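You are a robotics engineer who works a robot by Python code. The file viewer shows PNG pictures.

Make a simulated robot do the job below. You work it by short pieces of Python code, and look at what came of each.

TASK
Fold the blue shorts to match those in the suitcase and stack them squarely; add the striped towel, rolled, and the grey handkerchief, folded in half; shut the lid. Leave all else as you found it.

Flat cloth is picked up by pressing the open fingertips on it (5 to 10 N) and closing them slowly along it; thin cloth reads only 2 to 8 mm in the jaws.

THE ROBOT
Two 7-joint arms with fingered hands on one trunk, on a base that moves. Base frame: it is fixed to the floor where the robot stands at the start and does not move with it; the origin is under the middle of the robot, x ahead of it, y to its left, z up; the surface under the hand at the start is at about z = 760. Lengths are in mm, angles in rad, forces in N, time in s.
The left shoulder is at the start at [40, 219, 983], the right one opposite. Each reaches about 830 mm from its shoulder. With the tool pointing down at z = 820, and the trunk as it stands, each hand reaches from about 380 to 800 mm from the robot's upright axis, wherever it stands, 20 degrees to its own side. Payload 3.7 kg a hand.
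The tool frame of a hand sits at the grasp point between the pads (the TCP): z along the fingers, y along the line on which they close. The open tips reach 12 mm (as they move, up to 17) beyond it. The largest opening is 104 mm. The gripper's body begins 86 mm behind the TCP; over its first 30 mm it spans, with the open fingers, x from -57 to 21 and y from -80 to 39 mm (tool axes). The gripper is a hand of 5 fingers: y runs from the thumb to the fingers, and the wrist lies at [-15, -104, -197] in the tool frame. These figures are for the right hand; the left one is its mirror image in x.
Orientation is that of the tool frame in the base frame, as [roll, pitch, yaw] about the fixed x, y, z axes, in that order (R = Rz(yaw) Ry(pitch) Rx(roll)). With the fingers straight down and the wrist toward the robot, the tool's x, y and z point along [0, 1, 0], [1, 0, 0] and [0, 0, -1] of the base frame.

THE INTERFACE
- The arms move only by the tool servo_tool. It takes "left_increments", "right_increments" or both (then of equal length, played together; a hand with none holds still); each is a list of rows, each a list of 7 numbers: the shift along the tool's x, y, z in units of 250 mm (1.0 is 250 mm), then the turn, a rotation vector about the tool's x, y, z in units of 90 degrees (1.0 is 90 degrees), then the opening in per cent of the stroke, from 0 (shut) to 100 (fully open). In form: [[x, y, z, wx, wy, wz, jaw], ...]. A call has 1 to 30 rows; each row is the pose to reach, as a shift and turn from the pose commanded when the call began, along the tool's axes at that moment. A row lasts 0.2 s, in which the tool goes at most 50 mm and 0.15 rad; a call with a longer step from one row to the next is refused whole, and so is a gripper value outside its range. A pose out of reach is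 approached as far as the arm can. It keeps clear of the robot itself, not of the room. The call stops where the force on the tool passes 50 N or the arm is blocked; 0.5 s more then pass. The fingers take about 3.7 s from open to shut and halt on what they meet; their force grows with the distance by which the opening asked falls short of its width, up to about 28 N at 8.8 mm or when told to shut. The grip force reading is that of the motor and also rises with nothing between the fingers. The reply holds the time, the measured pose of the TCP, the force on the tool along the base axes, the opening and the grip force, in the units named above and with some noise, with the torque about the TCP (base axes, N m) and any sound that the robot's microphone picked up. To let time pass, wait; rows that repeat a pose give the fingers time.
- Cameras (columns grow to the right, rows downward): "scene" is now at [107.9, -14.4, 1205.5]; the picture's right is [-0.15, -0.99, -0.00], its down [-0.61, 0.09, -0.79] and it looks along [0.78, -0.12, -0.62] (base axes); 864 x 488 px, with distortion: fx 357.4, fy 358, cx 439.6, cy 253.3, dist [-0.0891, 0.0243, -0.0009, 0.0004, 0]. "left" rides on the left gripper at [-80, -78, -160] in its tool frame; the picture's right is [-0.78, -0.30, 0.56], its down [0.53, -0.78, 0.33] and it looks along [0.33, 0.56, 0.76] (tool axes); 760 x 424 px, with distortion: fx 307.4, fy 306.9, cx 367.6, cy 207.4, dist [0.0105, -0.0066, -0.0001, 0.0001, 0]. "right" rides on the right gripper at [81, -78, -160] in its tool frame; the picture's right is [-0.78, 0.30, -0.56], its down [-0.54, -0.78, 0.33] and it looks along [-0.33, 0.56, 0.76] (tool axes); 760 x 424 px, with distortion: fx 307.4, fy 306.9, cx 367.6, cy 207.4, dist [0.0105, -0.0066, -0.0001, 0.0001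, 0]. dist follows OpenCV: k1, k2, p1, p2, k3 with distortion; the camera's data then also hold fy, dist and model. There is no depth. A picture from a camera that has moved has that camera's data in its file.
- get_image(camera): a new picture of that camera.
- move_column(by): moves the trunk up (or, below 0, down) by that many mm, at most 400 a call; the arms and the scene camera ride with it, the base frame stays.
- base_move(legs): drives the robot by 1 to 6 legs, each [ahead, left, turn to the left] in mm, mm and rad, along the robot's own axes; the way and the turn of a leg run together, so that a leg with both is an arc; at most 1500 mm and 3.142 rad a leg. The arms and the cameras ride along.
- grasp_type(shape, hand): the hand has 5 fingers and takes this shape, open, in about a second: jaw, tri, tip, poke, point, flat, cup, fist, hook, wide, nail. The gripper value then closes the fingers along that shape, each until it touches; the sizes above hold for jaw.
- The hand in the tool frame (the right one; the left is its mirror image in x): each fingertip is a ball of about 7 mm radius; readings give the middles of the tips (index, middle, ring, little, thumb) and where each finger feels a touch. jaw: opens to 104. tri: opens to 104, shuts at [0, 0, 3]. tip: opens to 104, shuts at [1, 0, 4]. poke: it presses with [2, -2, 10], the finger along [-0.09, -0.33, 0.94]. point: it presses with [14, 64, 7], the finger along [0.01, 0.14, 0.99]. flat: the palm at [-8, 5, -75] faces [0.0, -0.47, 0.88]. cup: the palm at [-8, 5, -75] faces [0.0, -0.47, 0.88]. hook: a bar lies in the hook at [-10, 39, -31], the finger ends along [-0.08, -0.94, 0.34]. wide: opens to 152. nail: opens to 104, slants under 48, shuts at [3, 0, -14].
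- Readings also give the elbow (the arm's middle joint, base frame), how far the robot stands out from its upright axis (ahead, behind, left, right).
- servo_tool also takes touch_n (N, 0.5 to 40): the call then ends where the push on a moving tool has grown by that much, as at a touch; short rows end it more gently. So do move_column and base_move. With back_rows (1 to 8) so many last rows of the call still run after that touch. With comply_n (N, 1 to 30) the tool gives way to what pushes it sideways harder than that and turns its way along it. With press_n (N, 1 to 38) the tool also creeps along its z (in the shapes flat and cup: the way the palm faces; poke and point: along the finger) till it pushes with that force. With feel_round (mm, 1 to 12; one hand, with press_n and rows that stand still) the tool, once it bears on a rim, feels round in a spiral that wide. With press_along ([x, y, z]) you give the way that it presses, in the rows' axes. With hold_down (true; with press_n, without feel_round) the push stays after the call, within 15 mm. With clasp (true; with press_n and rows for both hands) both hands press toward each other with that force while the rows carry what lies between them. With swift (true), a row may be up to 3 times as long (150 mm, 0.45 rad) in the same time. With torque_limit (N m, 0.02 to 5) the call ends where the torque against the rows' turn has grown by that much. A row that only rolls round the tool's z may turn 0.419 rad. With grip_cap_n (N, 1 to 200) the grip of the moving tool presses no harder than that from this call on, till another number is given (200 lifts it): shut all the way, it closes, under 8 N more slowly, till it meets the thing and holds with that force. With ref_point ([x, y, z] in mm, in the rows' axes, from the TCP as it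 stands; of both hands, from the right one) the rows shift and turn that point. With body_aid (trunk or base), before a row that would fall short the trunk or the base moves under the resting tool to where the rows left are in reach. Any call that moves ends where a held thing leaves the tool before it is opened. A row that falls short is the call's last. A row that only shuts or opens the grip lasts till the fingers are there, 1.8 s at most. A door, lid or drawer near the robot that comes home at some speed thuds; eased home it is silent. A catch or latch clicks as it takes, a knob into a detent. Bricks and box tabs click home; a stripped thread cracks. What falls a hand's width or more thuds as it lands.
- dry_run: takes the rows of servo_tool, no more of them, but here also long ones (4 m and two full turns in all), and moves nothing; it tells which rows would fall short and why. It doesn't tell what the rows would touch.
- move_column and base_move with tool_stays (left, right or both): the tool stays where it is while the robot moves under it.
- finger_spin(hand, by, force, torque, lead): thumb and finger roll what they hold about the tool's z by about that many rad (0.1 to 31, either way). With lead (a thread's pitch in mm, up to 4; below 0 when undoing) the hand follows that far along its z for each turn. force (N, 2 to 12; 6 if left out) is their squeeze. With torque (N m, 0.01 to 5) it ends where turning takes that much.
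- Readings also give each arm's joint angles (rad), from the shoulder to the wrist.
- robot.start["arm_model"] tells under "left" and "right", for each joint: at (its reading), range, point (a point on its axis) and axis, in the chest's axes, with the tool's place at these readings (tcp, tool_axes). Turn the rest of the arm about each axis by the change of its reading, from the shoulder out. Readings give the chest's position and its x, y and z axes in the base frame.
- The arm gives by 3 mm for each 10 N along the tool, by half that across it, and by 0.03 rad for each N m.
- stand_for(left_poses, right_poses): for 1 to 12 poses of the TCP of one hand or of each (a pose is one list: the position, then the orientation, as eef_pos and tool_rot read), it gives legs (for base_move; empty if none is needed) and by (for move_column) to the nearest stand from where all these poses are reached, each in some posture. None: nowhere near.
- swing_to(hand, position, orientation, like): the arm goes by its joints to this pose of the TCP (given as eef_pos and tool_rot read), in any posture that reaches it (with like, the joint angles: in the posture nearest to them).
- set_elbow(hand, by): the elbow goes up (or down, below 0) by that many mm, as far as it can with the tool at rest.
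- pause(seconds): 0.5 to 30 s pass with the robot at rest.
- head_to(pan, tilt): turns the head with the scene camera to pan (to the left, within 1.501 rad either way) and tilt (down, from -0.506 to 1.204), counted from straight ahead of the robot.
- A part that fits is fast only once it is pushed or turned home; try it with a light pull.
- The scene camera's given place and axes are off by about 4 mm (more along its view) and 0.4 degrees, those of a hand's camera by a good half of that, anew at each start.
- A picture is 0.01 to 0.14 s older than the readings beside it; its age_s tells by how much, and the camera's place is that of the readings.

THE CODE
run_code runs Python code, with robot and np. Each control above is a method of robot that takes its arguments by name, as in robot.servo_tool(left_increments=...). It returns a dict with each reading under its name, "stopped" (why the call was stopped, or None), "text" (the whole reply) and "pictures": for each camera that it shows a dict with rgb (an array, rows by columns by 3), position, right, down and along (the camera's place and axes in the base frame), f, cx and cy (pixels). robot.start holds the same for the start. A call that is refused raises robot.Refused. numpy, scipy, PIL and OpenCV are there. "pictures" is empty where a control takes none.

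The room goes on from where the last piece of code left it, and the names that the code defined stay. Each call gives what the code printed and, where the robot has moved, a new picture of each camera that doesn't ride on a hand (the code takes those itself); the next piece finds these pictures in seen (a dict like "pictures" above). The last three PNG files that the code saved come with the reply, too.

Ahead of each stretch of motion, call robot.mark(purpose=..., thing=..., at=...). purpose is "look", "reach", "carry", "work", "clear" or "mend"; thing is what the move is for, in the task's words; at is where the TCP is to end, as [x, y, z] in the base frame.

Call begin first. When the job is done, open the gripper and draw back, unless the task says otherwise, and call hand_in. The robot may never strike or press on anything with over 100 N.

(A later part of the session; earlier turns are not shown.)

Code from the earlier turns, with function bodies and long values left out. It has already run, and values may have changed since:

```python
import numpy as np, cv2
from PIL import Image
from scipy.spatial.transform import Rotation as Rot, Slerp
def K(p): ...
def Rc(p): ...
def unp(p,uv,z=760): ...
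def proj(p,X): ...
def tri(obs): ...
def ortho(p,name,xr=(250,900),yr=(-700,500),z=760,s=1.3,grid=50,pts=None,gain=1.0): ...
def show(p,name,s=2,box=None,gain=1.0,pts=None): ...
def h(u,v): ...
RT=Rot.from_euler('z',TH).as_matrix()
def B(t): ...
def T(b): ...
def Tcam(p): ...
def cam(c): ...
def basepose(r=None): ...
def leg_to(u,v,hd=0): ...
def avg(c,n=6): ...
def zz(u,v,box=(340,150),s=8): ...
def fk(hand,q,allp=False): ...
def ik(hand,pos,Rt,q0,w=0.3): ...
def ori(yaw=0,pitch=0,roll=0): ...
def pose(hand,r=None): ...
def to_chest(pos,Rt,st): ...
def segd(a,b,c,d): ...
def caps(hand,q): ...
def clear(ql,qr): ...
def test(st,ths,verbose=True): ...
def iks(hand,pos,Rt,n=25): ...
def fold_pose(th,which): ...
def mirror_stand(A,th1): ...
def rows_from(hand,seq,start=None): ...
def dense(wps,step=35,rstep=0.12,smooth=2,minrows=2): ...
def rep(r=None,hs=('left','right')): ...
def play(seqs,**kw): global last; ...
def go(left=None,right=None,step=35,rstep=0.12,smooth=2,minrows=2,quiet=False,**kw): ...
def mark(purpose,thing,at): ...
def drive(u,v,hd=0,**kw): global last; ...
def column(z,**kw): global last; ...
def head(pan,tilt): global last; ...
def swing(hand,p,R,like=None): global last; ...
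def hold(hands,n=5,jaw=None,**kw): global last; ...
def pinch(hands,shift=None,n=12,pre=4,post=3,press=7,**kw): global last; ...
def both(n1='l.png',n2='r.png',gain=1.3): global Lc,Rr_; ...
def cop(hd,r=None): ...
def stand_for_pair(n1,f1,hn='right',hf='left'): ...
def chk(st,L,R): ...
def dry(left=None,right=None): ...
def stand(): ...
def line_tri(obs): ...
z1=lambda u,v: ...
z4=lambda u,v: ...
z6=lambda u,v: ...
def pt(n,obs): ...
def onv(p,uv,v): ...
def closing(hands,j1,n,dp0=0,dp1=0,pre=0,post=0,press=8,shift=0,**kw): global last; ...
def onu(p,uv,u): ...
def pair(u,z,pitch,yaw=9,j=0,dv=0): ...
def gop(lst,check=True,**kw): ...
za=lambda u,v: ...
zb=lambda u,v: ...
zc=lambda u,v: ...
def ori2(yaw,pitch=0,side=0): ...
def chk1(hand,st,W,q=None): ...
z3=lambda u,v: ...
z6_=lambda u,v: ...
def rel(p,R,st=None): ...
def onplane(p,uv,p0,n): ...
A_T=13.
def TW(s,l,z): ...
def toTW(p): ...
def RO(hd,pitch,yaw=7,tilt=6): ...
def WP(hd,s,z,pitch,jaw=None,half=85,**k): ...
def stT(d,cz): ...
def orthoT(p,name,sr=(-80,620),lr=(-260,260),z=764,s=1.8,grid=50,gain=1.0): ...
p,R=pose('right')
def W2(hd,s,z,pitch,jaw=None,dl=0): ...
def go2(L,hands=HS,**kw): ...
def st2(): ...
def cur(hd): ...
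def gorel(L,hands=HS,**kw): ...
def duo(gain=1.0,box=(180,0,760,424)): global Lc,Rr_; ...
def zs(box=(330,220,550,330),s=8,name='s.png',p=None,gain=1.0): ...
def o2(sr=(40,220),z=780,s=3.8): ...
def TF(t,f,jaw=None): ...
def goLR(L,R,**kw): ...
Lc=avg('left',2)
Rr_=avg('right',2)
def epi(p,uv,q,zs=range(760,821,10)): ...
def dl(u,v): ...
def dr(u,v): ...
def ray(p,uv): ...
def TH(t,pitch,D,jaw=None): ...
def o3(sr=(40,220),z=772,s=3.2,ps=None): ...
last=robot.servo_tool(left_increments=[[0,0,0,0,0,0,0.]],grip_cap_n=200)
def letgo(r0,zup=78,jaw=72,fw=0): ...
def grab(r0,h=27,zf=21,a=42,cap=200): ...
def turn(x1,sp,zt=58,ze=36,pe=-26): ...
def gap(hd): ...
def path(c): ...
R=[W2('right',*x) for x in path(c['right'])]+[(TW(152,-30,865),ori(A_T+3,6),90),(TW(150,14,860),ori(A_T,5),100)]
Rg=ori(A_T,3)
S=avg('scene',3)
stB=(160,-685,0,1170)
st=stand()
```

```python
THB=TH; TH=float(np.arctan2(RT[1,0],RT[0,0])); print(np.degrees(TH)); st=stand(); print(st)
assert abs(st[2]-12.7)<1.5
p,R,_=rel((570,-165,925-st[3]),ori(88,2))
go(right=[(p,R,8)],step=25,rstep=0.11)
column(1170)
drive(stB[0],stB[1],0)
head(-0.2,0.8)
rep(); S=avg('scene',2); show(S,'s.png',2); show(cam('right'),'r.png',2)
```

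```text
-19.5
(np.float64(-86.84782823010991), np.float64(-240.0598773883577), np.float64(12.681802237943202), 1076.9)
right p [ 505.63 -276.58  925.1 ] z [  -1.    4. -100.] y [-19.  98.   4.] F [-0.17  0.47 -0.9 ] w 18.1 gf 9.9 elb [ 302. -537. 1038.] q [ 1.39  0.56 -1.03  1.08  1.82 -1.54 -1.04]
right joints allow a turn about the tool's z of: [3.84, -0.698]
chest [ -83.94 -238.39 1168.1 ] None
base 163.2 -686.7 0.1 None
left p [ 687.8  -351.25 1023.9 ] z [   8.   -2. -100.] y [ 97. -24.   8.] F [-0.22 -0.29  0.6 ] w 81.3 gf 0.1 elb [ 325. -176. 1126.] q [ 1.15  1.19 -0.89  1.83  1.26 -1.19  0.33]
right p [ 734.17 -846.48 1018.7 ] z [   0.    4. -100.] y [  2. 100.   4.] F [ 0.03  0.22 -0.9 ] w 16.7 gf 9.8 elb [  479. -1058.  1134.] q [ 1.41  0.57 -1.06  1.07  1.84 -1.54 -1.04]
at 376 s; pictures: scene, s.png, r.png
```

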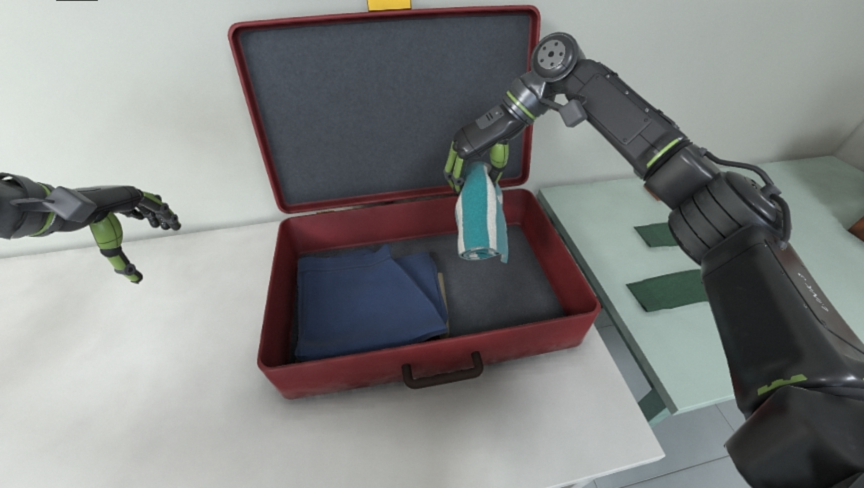

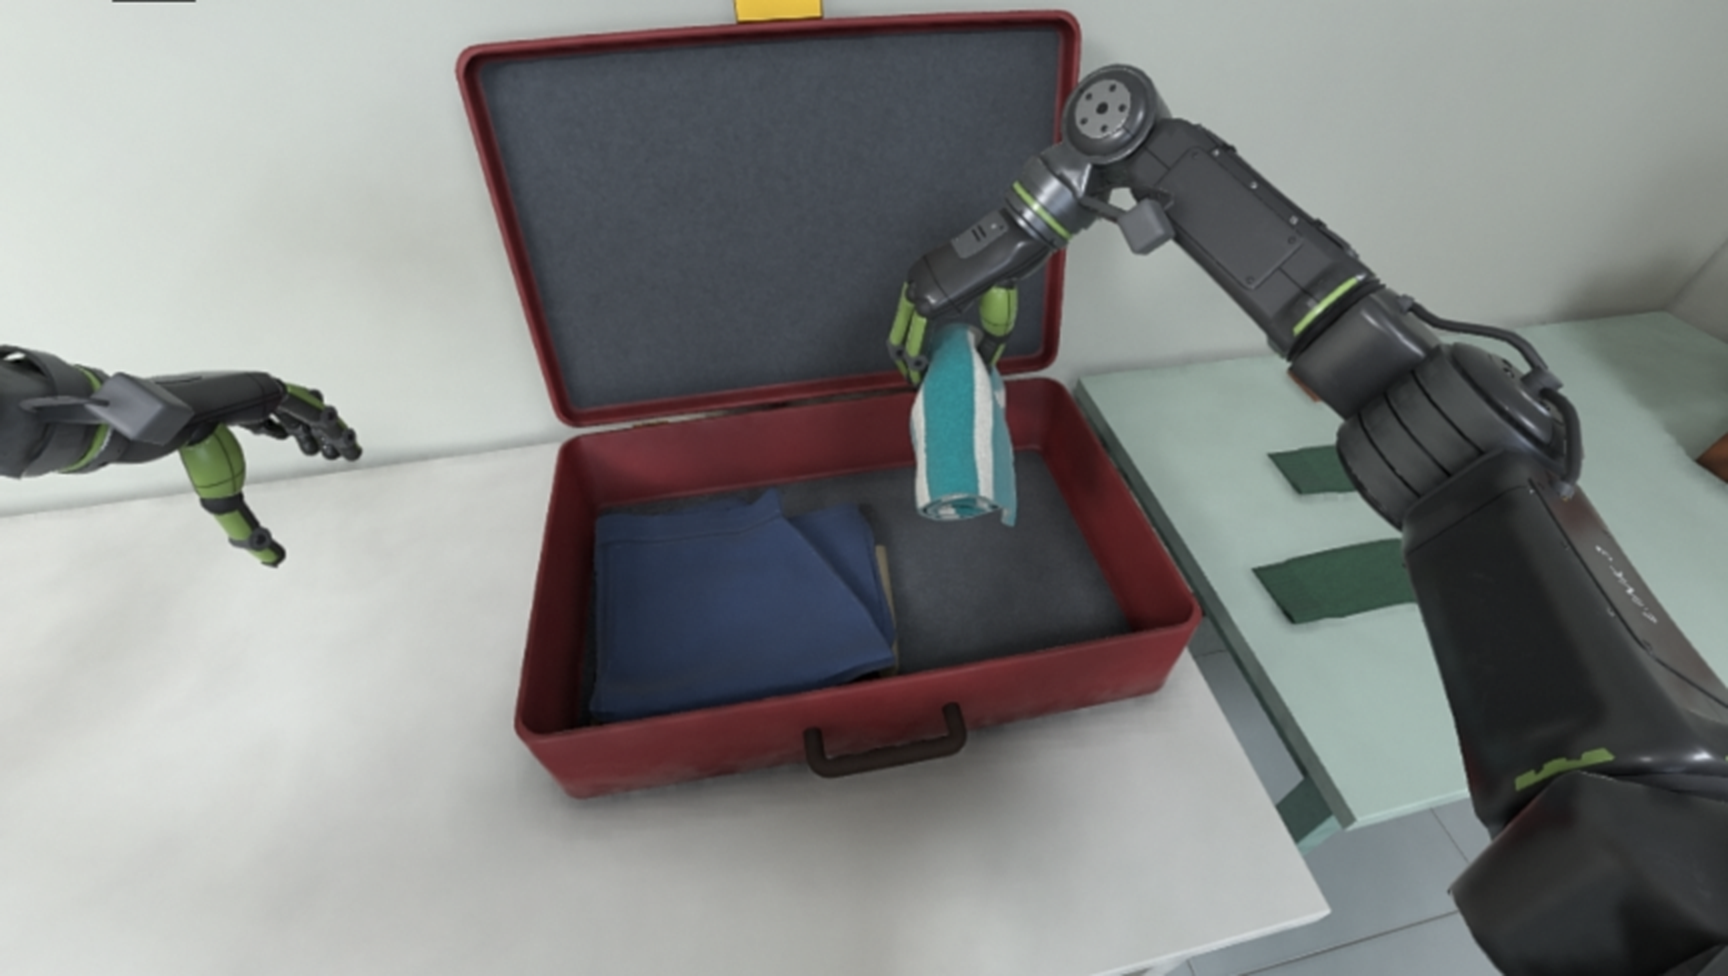

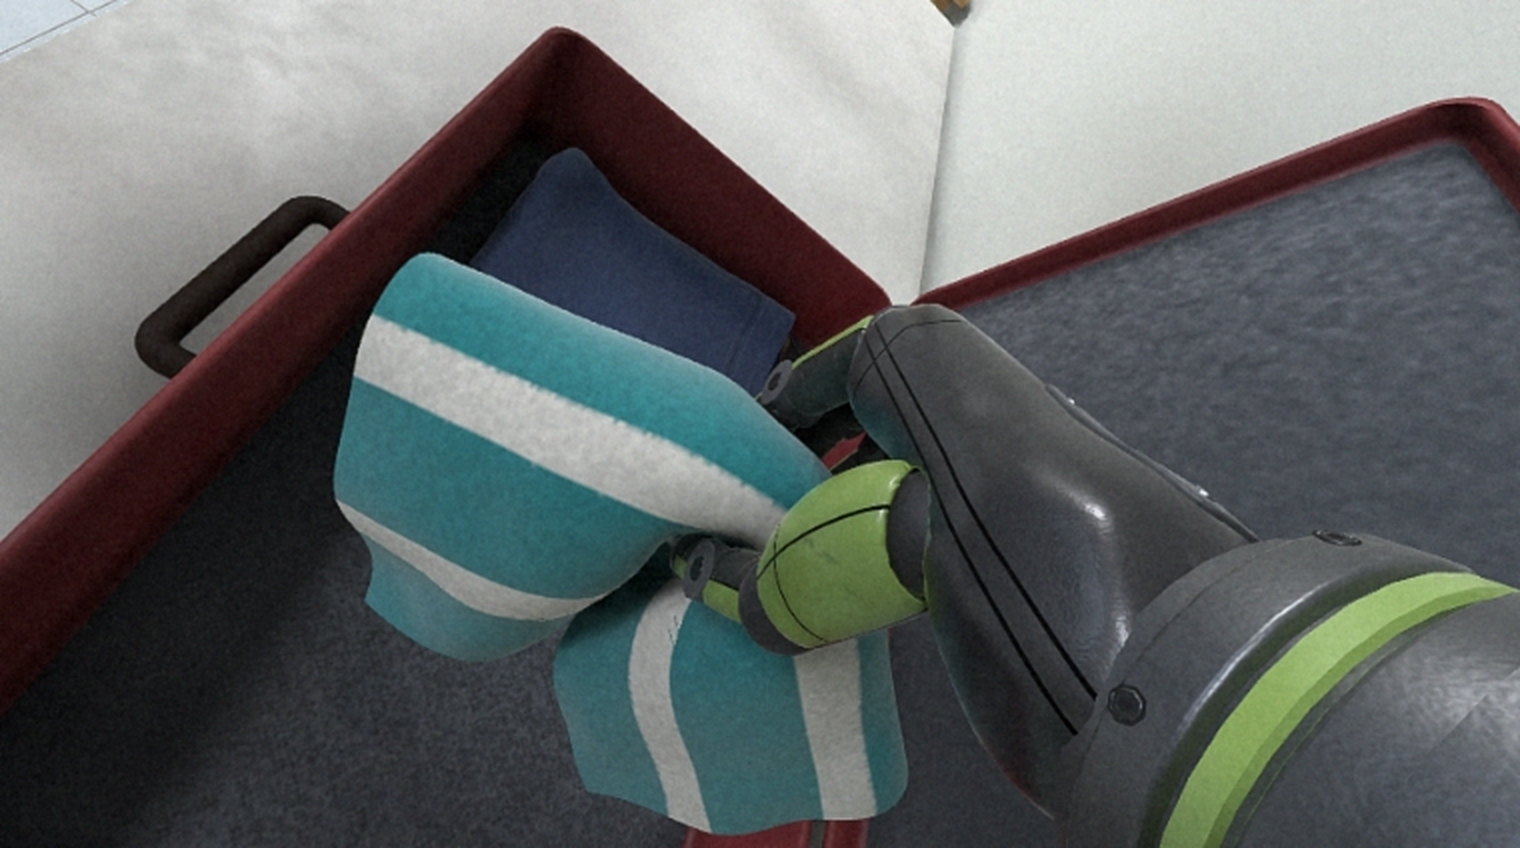

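```python
mark('carry','striped towel',(732,-930,797))
W=[((732,-840,930),ori(90,8),8),((732,-842,880),ori(90,12),8),((732,-880,858),ori(90,12),8),((732,-920,838),ori(90,7),8)]
if dry(right=W+[((732,-948,812),ori(90,0),8)]):
    go(right=W[:2],step=28,smooth=1,quiet=True)
    go(right=W[2:],step=14,smooth=1)
S=avg('scene',2); zs((400,170,620,340),6,gain=1.3); show(cam('right'),'r.png',2,gain=1.3)
```

```text
every row is in reach
right p [ 731.78 -920.31  838.9 ] z [ -1.  13. -99.] y [ 0. 99. 13.] F [ 0.3   0.64 -0.4 ] w 16.5 gf 10.1 elb [  454. -1062.  1054.] q [ 1.1   0.58 -1.    0.78  1.87 -1.45 -1.54]
right joints allow a turn about the tool's z of: [4.014, -0.349]
at 380 s; pictures: scene, s.png, r.png
```

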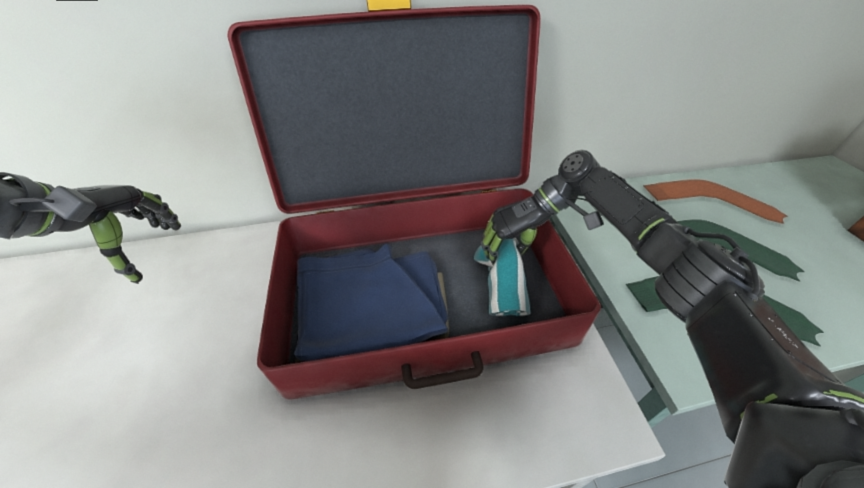

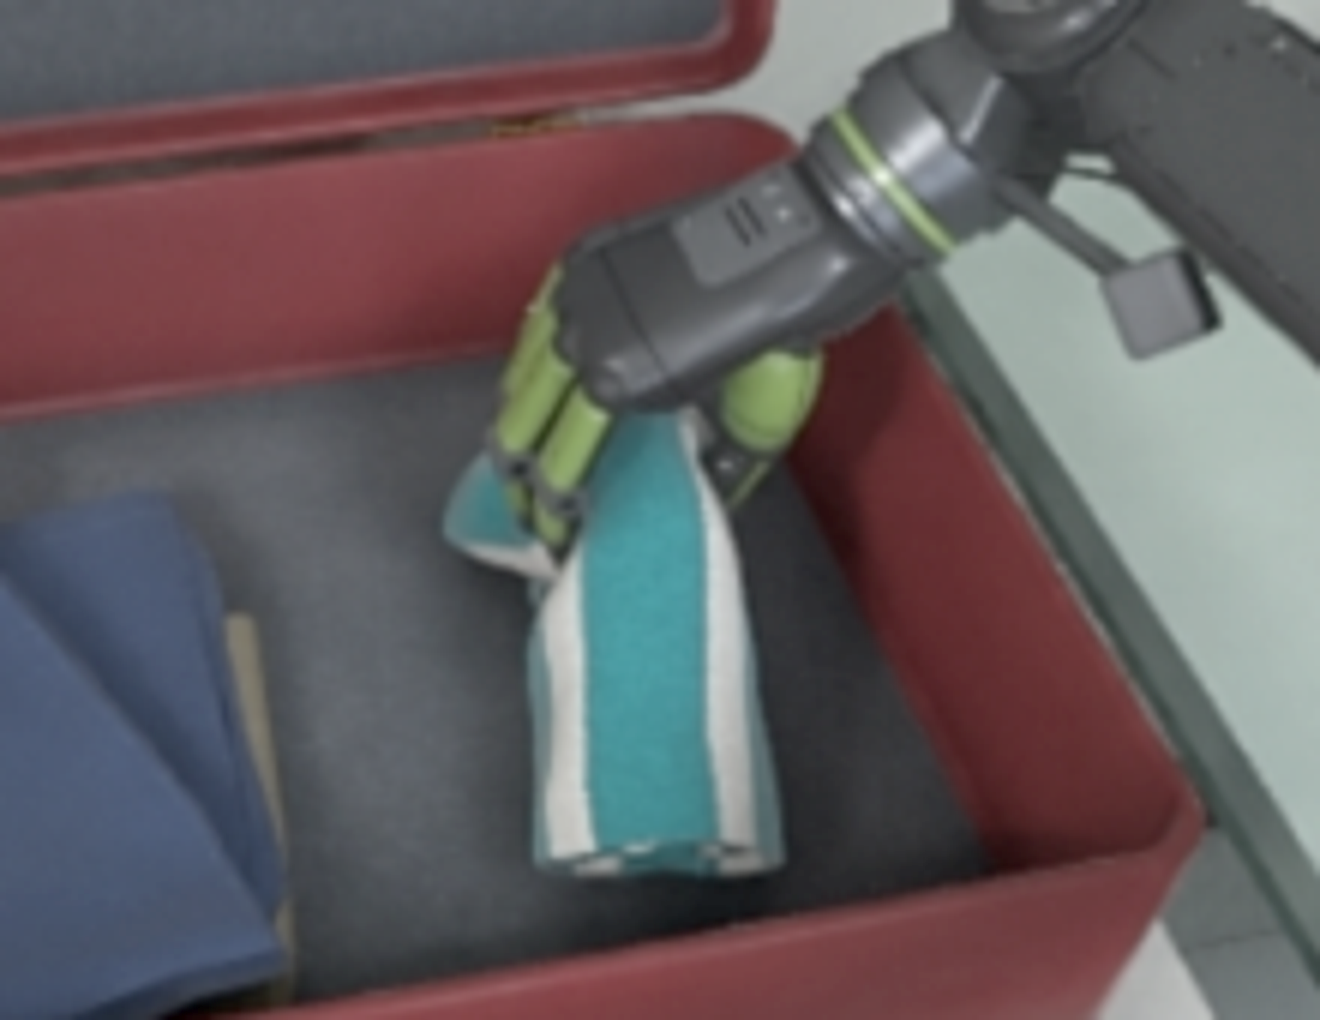

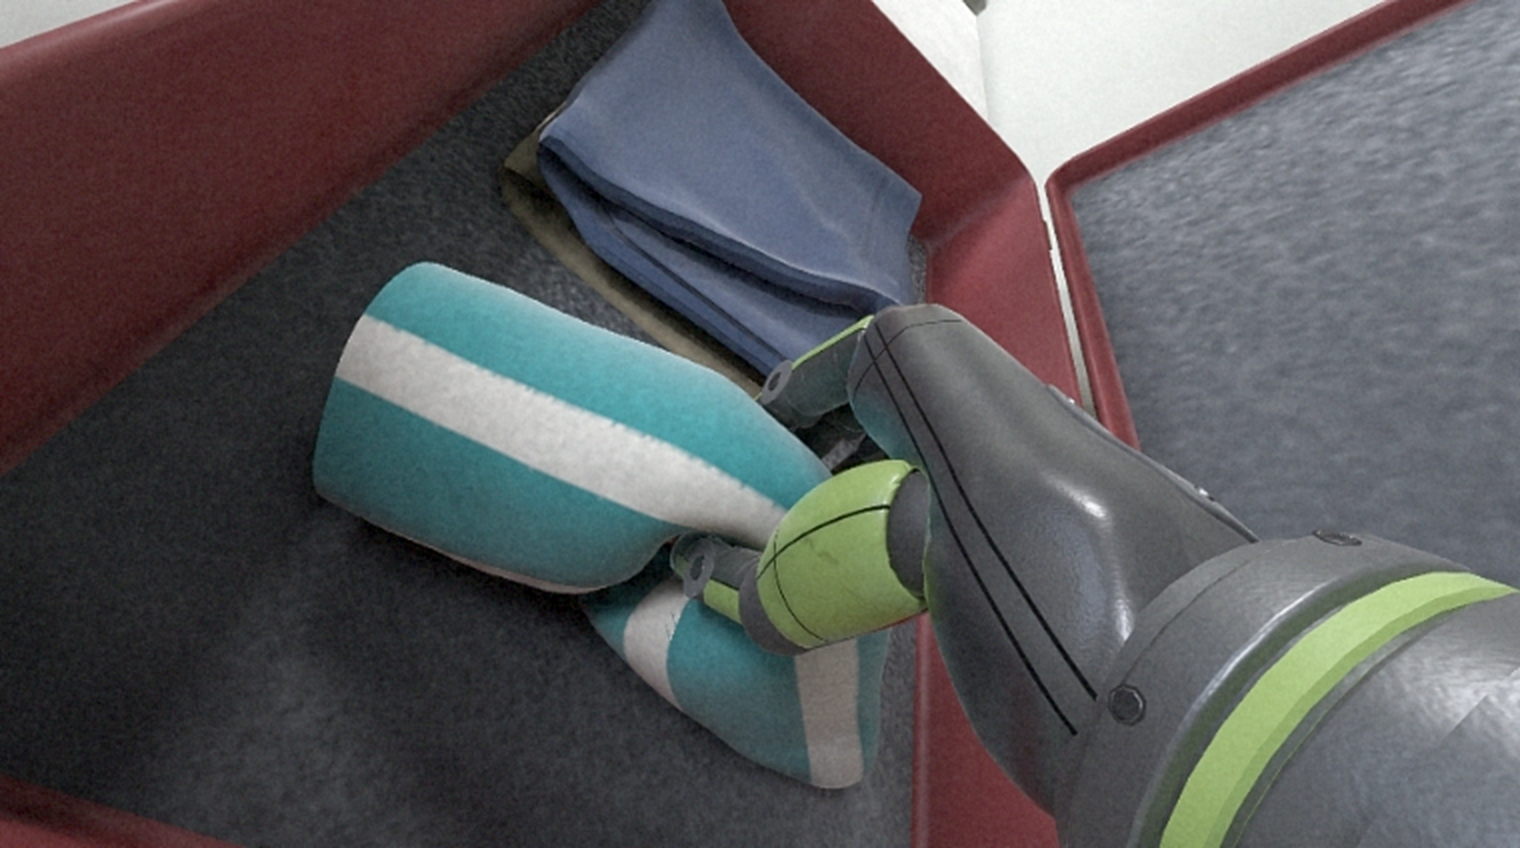

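```python
go(right=[((732,-942,818),ori(90,2),8),((732,-938,802),ori(90,0),8),((732,-930,793),ori(90,-2),8)],step=9,smooth=1)
S=avg('scene',2); zs((400,190,620,350),6,gain=1.3); show(cam('right'),'r.png',2,gain=1.3)
```

```text
right p [ 732.29 -930.74  794.6 ] z [   1.   -4. -100.] y [ -0. 100.  -4.] F [-0.03 -1.71  4.3 ] w 14.3 gf 10.2 elb [  456. -1052.  1046.] q [ 1.09  0.55 -1.06  0.76  1.73 -1.37 -1.53]
right joints allow a turn about the tool's z of: [3.665, -0.175]
at 382 s; pictures: scene, s.png, r.png
```

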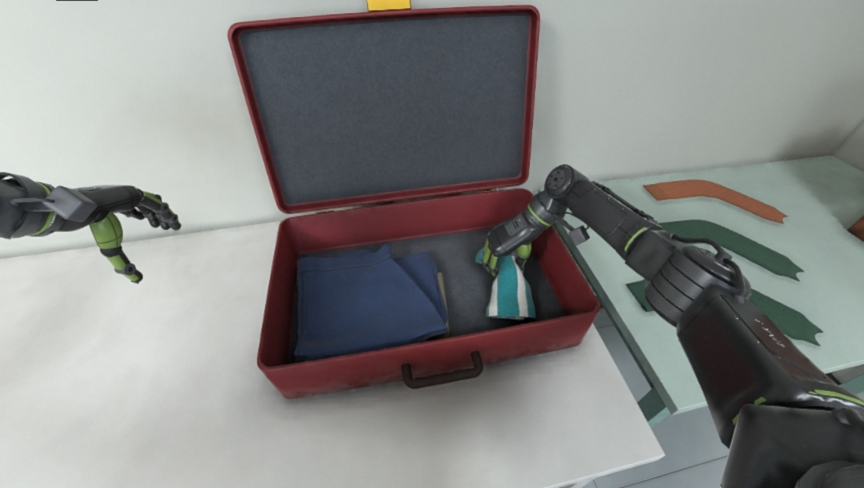

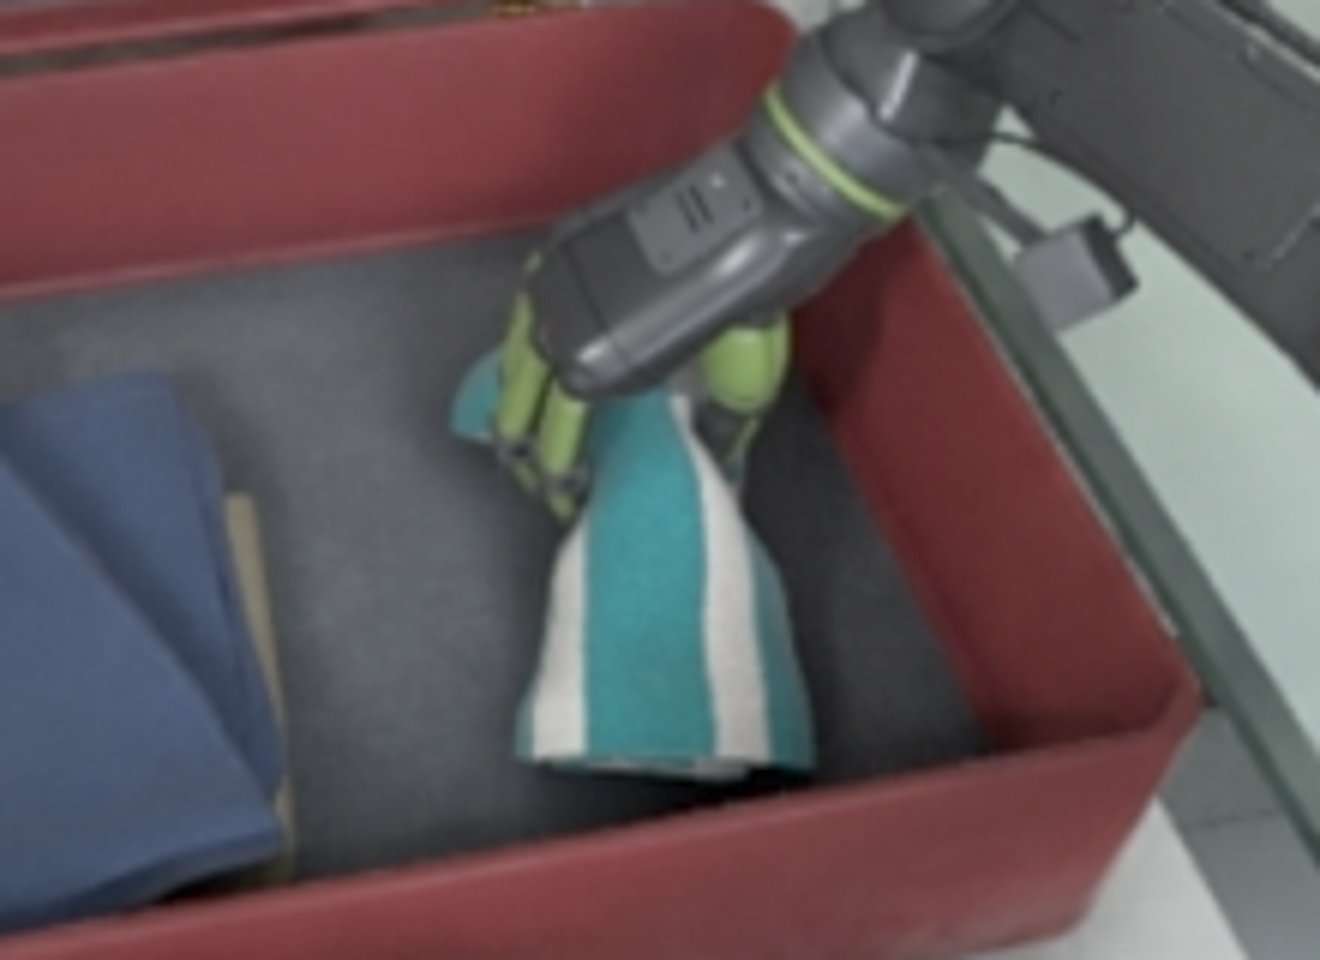

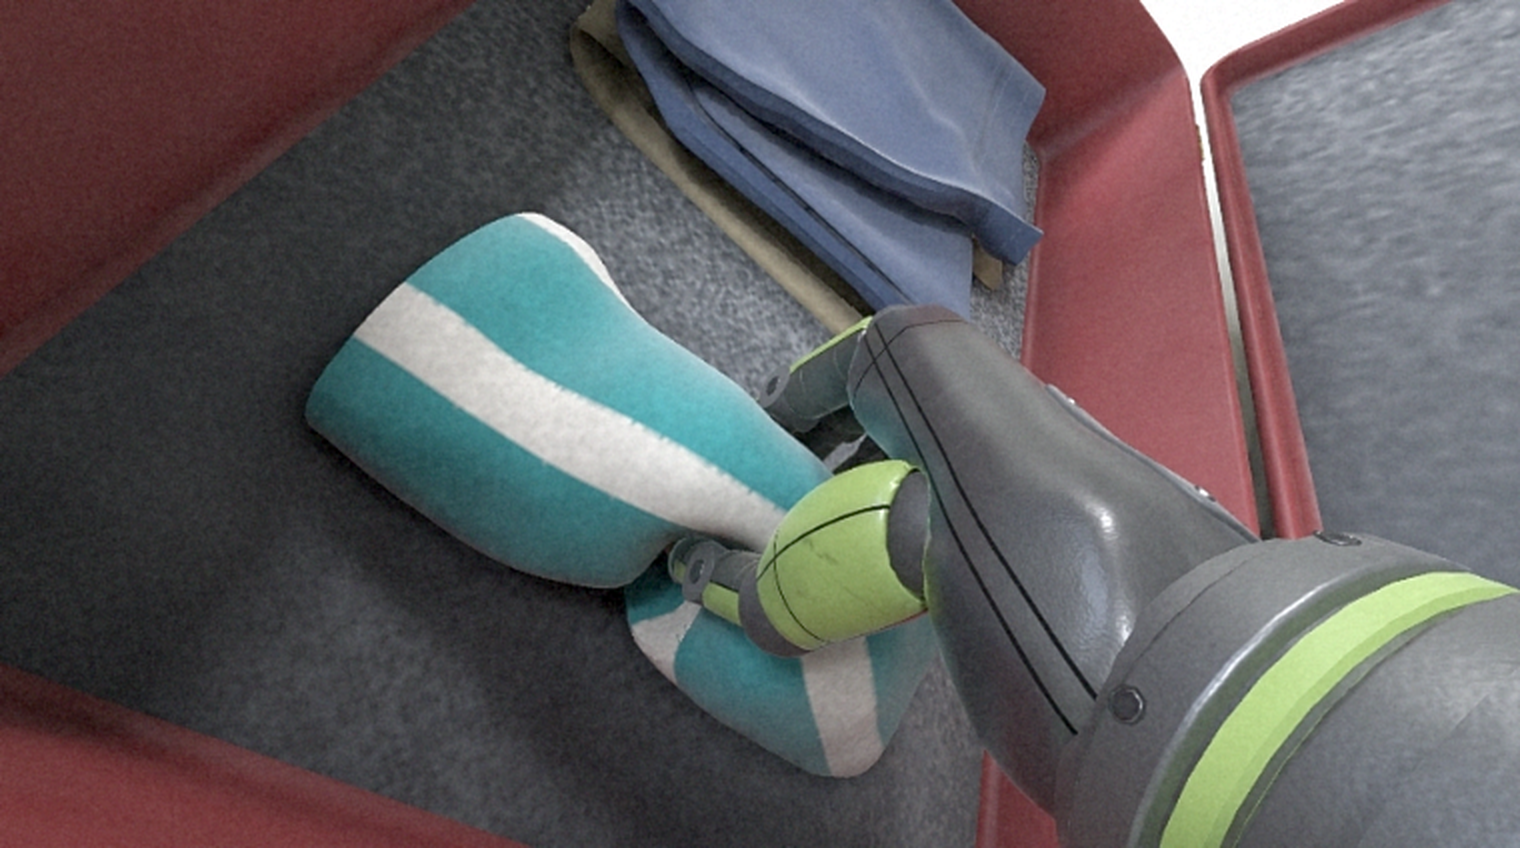

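```python
mark('clear','striped towel',(720,-900,930))
go(right=[((732,-930,797),ori(90,-2),45),((732,-930,803),ori(90,-1),85)],minrows=12,smooth=0,grip_cap_n=200,quiet=True)
go(right=[((732,-928,860),ori(90,0),90),((722,-915,925),ori(82,0),90)],step=22,smooth=1)
S=avg('scene',3); zs((400,190,620,350),6,gain=1.3); Rr_=avg('right',2); show(Rr_,'r.png',2,gain=1.3)
```

```text
right p [ 720.06 -914.17  924.  ] z [   1.    0. -100.] y [14. 99.  0.] F [ 0.09  0.03 -0.3 ] w 92.9 gf 0.1 elb [  438. -1101.  1085.] q [ 1.19  0.73 -1.01  1.19  1.76 -1.41 -1.09]
right joints allow a turn about the tool's z of: [4.014, -1.047]
at 388 s; pictures: scene, s.png, r.png
```

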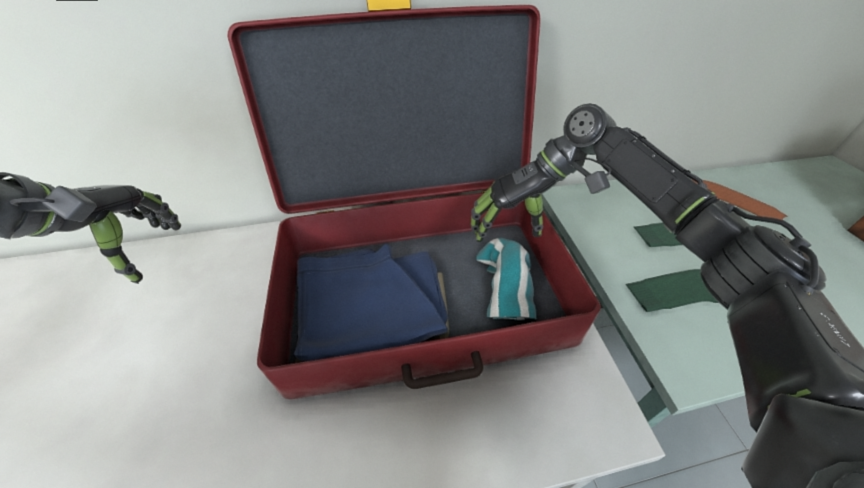

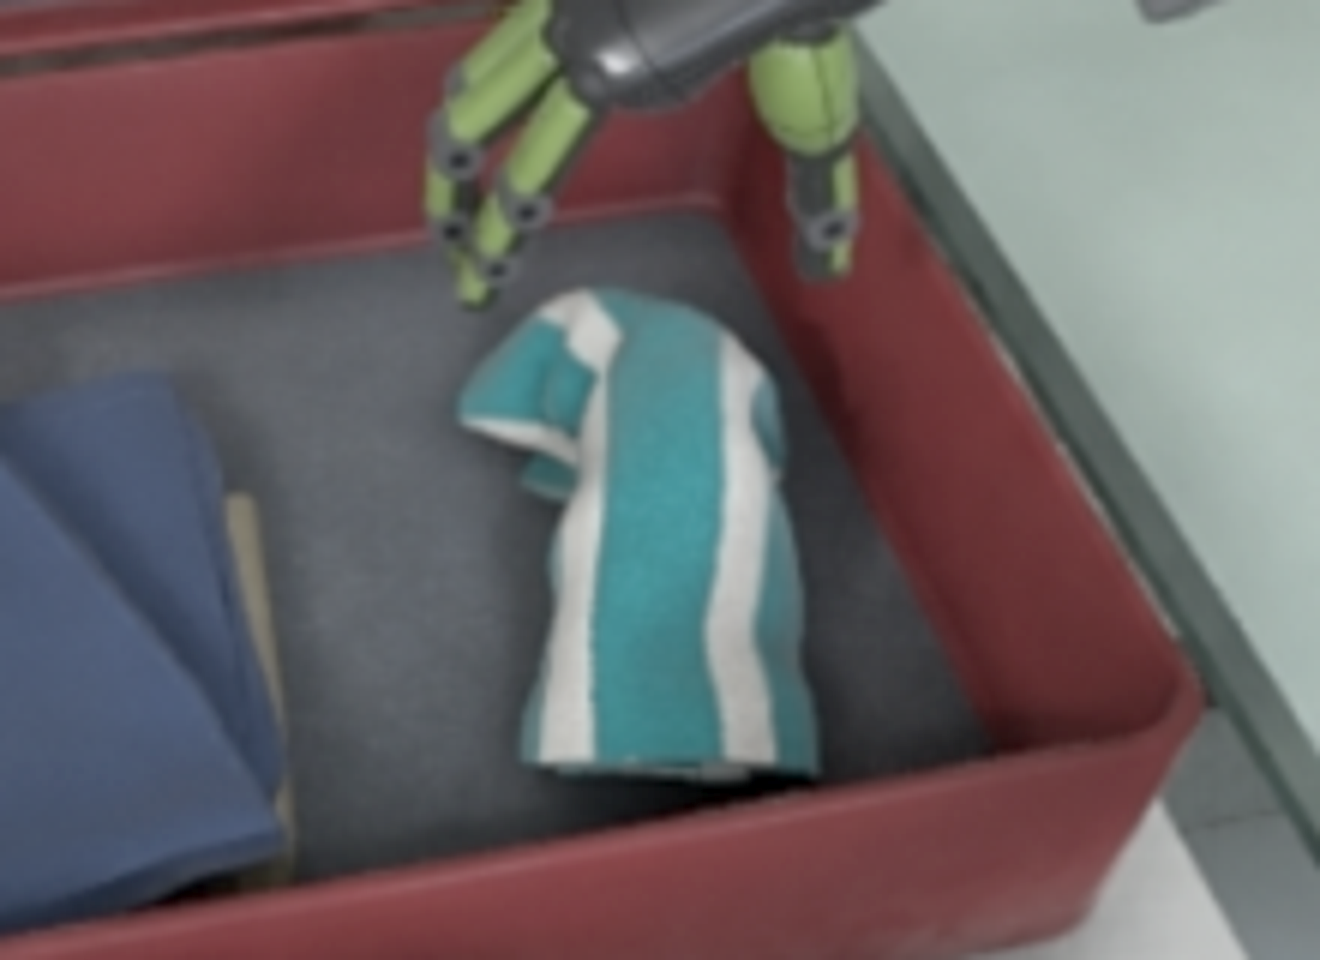

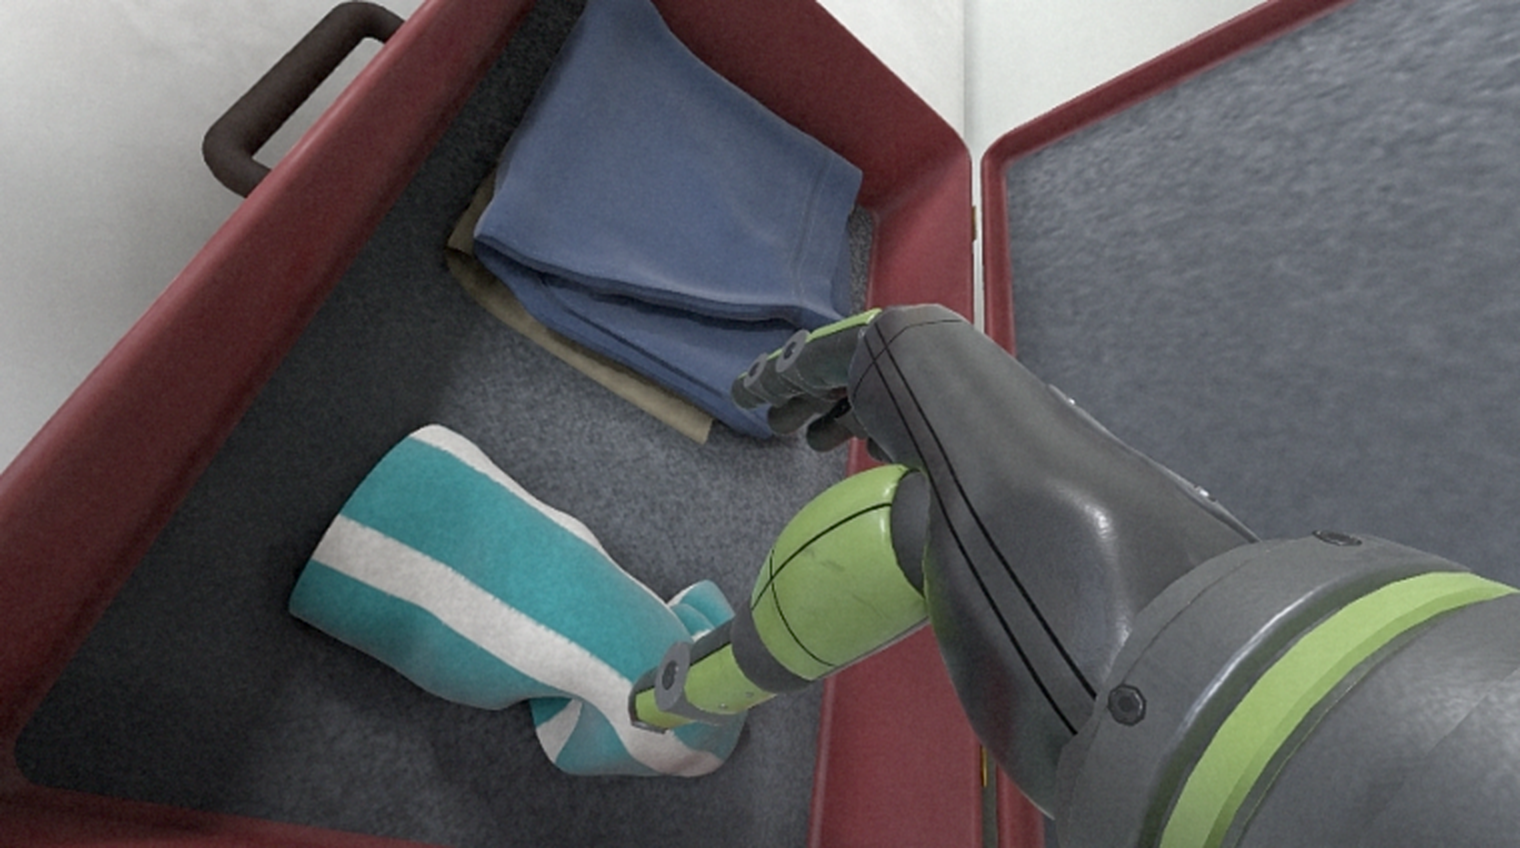

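```python
a=ortho(S,None,(560,940),(-1060,-780),800,2.6,20,gain=1.3); b=ortho(Rr_,None,(560,940),(-1060,-780),800,2.6,20,gain=1.3)
I=Image.new('RGB',(a.width*2+10,a.height)); I.paste(a,(0,0)); I.paste(b,(a.width+10,0)); I.save('o.png')
print(S['position'],Rr_['position'])
def zz2(u,v): return (400+u/6,190+v/6)
for nm,o in (('near end stripe8 left',[(S,zz2(726,760)),(Rr_,h(340,515))]),('near end stripe7',[(S,zz2(597,760)),(Rr_,h(410,438))]),('far left corner',[(S,zz2(462,415)),(Rr_,h(706,582))])):
    X,e=tri(o); print(nm,X,np.round(e,1))
show(Rr_,'r.png',5,box=(220,240,420,420),gain=1.3)
```

```text
[ 265.68 -699.33 1379.6 ] [ 628.81 -980.65 1083.8 ]
near end stripe8 left [ 616.97 -925.03  807.14] [4.1 4.1]
near end stripe7 [ 626.16 -885.59  805.7 ] [3.6 3.6]
far left corner [ 792.67 -890.62  788.78] [0.1 0.1]
at 388 s; pictures: o.png, r.png
```

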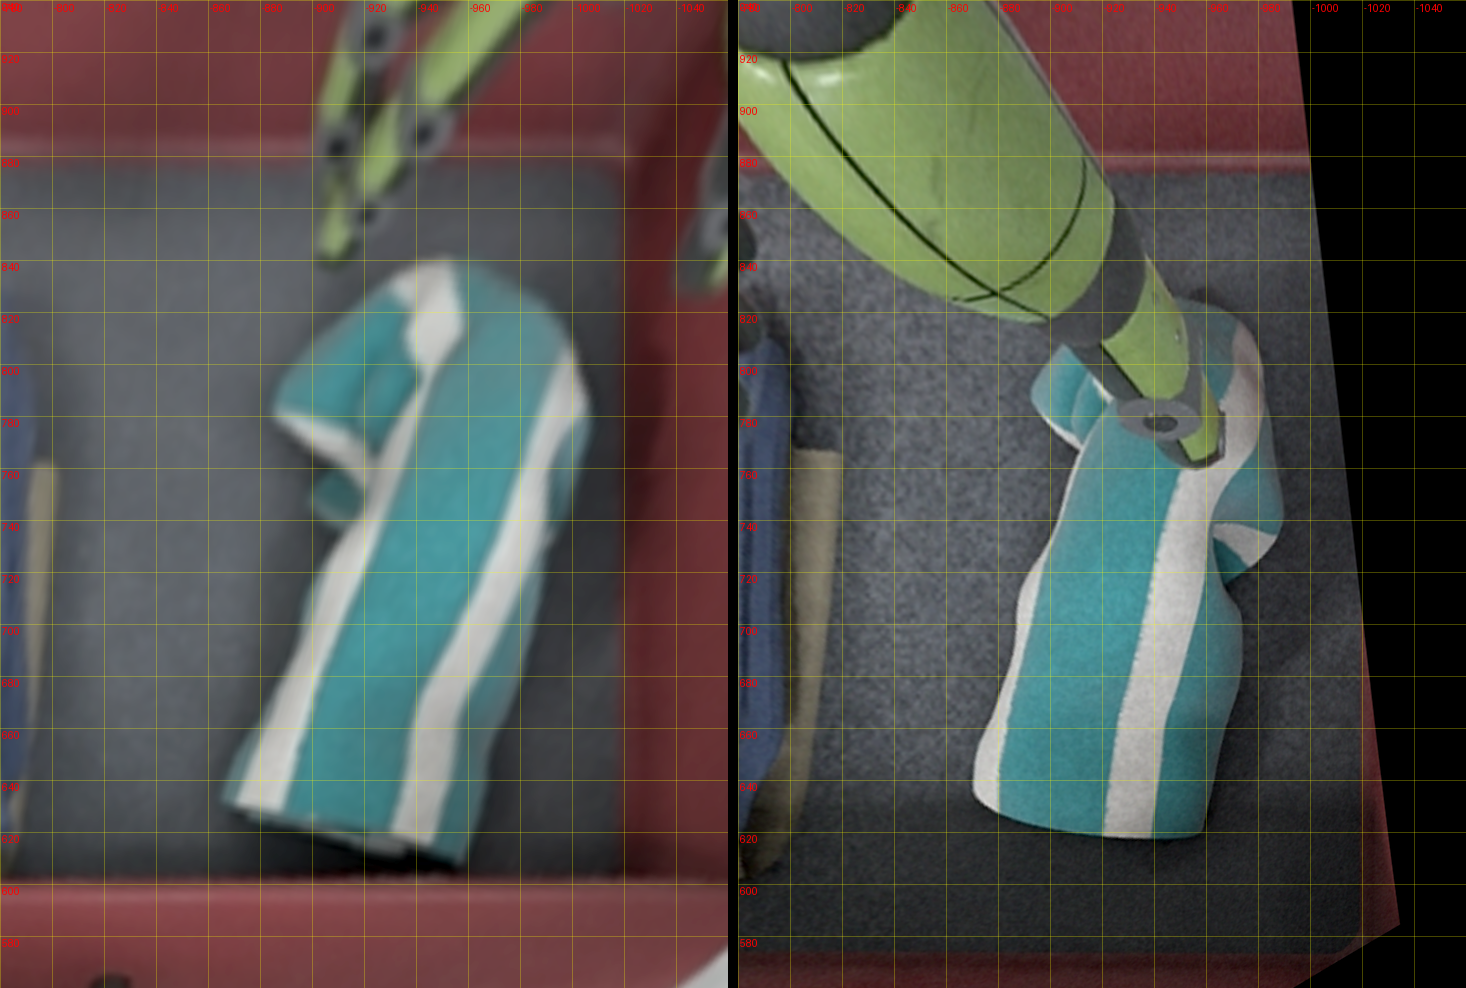

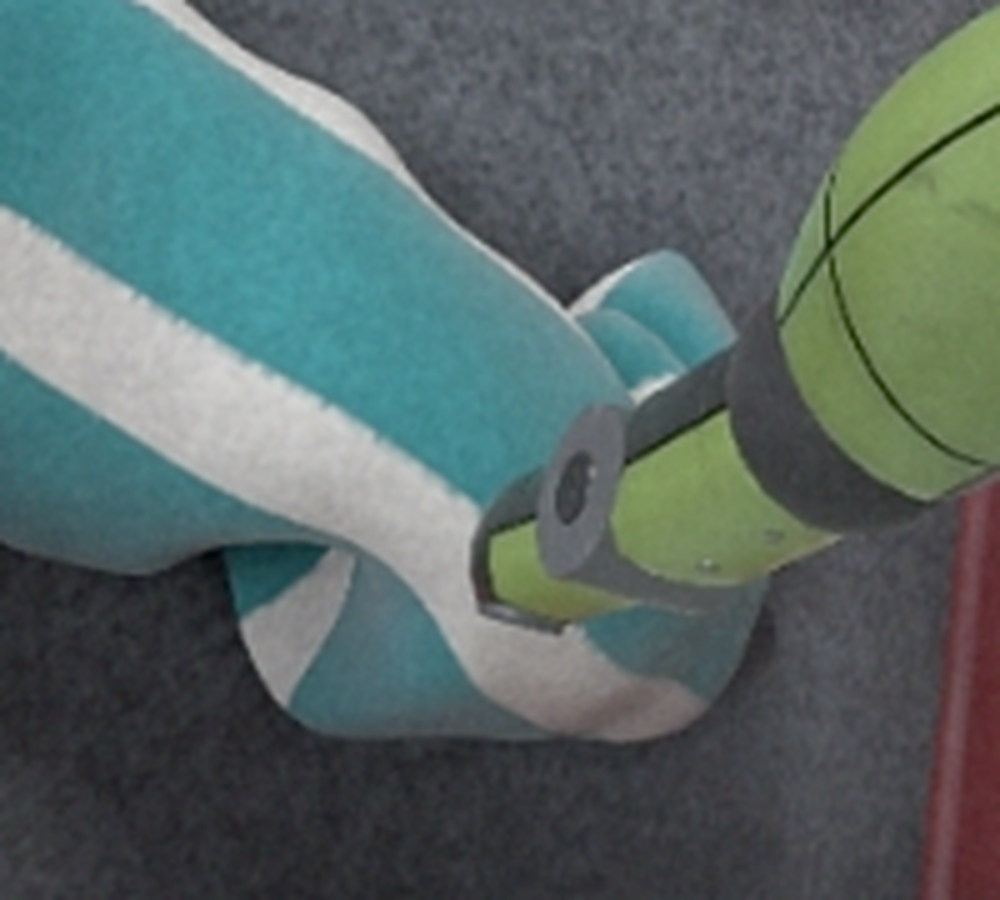

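```python
def RY(t,R): return Rot.from_euler('y',-t,degrees=True).as_matrix()@R
mark('mend','striped towel',(770,-945,810))
Rm=ori(80,0)
W=[((768,-944,865),Rm,88),((770,-945,810),Rm,86)]
W2_=[((778,-942,840),RY(10,ori(83)),5),((790,-935,868),RY(22,ori(87)),5)]
print(dry(right=W+W2_))
go(right=W,step=22,smooth=1,quiet=True)
go(right=[((770,-945,810),Rm,5),((770,-945,810),Rm,5)],minrows=14,smooth=0,grip_cap_n=8); print(gap('right'))
go(right=W2_,step=12,rstep=0.07,smooth=1); print(gap('right'))
S=avg('scene',3); zs((400,170,620,340),6,gain=1.3); Rr_=avg('right',2); show(Rr_,'r.png',2,gain=1.3)
```

```text
every row is in reach
True
right p [ 770.3  -945.82  810.1 ] z [  -0.   -0. -100.] y [18. 98. -0.] F [-0.07  0.19 -0.1 ] w 24.8 gf 8.4 elb [  477. -1026.  1062.] q [ 1.16  0.46 -0.99  0.49  1.71 -1.36 -1.54]
left_mean force: [-0.22, -0.18, 0.49]
right_mean force: [-0.08, 0.24, -0.08]
right joints allow a turn about the tool's z of: [3.142, 0.0]
37.20100805085798
right p [ 789.39 -934.71  868.4 ] z [ 37.   0. -93.] y [  5. 100.   2.] F [-0.67  0.4  -0.9 ] w 25.1 gf 7.9 elb [  433. -1092.  1055.] q [ 1.07  0.69 -0.96  1.05  1.71 -1.12 -1.55]
right joints allow a turn about the tool's z of: [4.538, -1.047]
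35.32895413113726
at 396 s; pictures: scene, s.png, r.png
```

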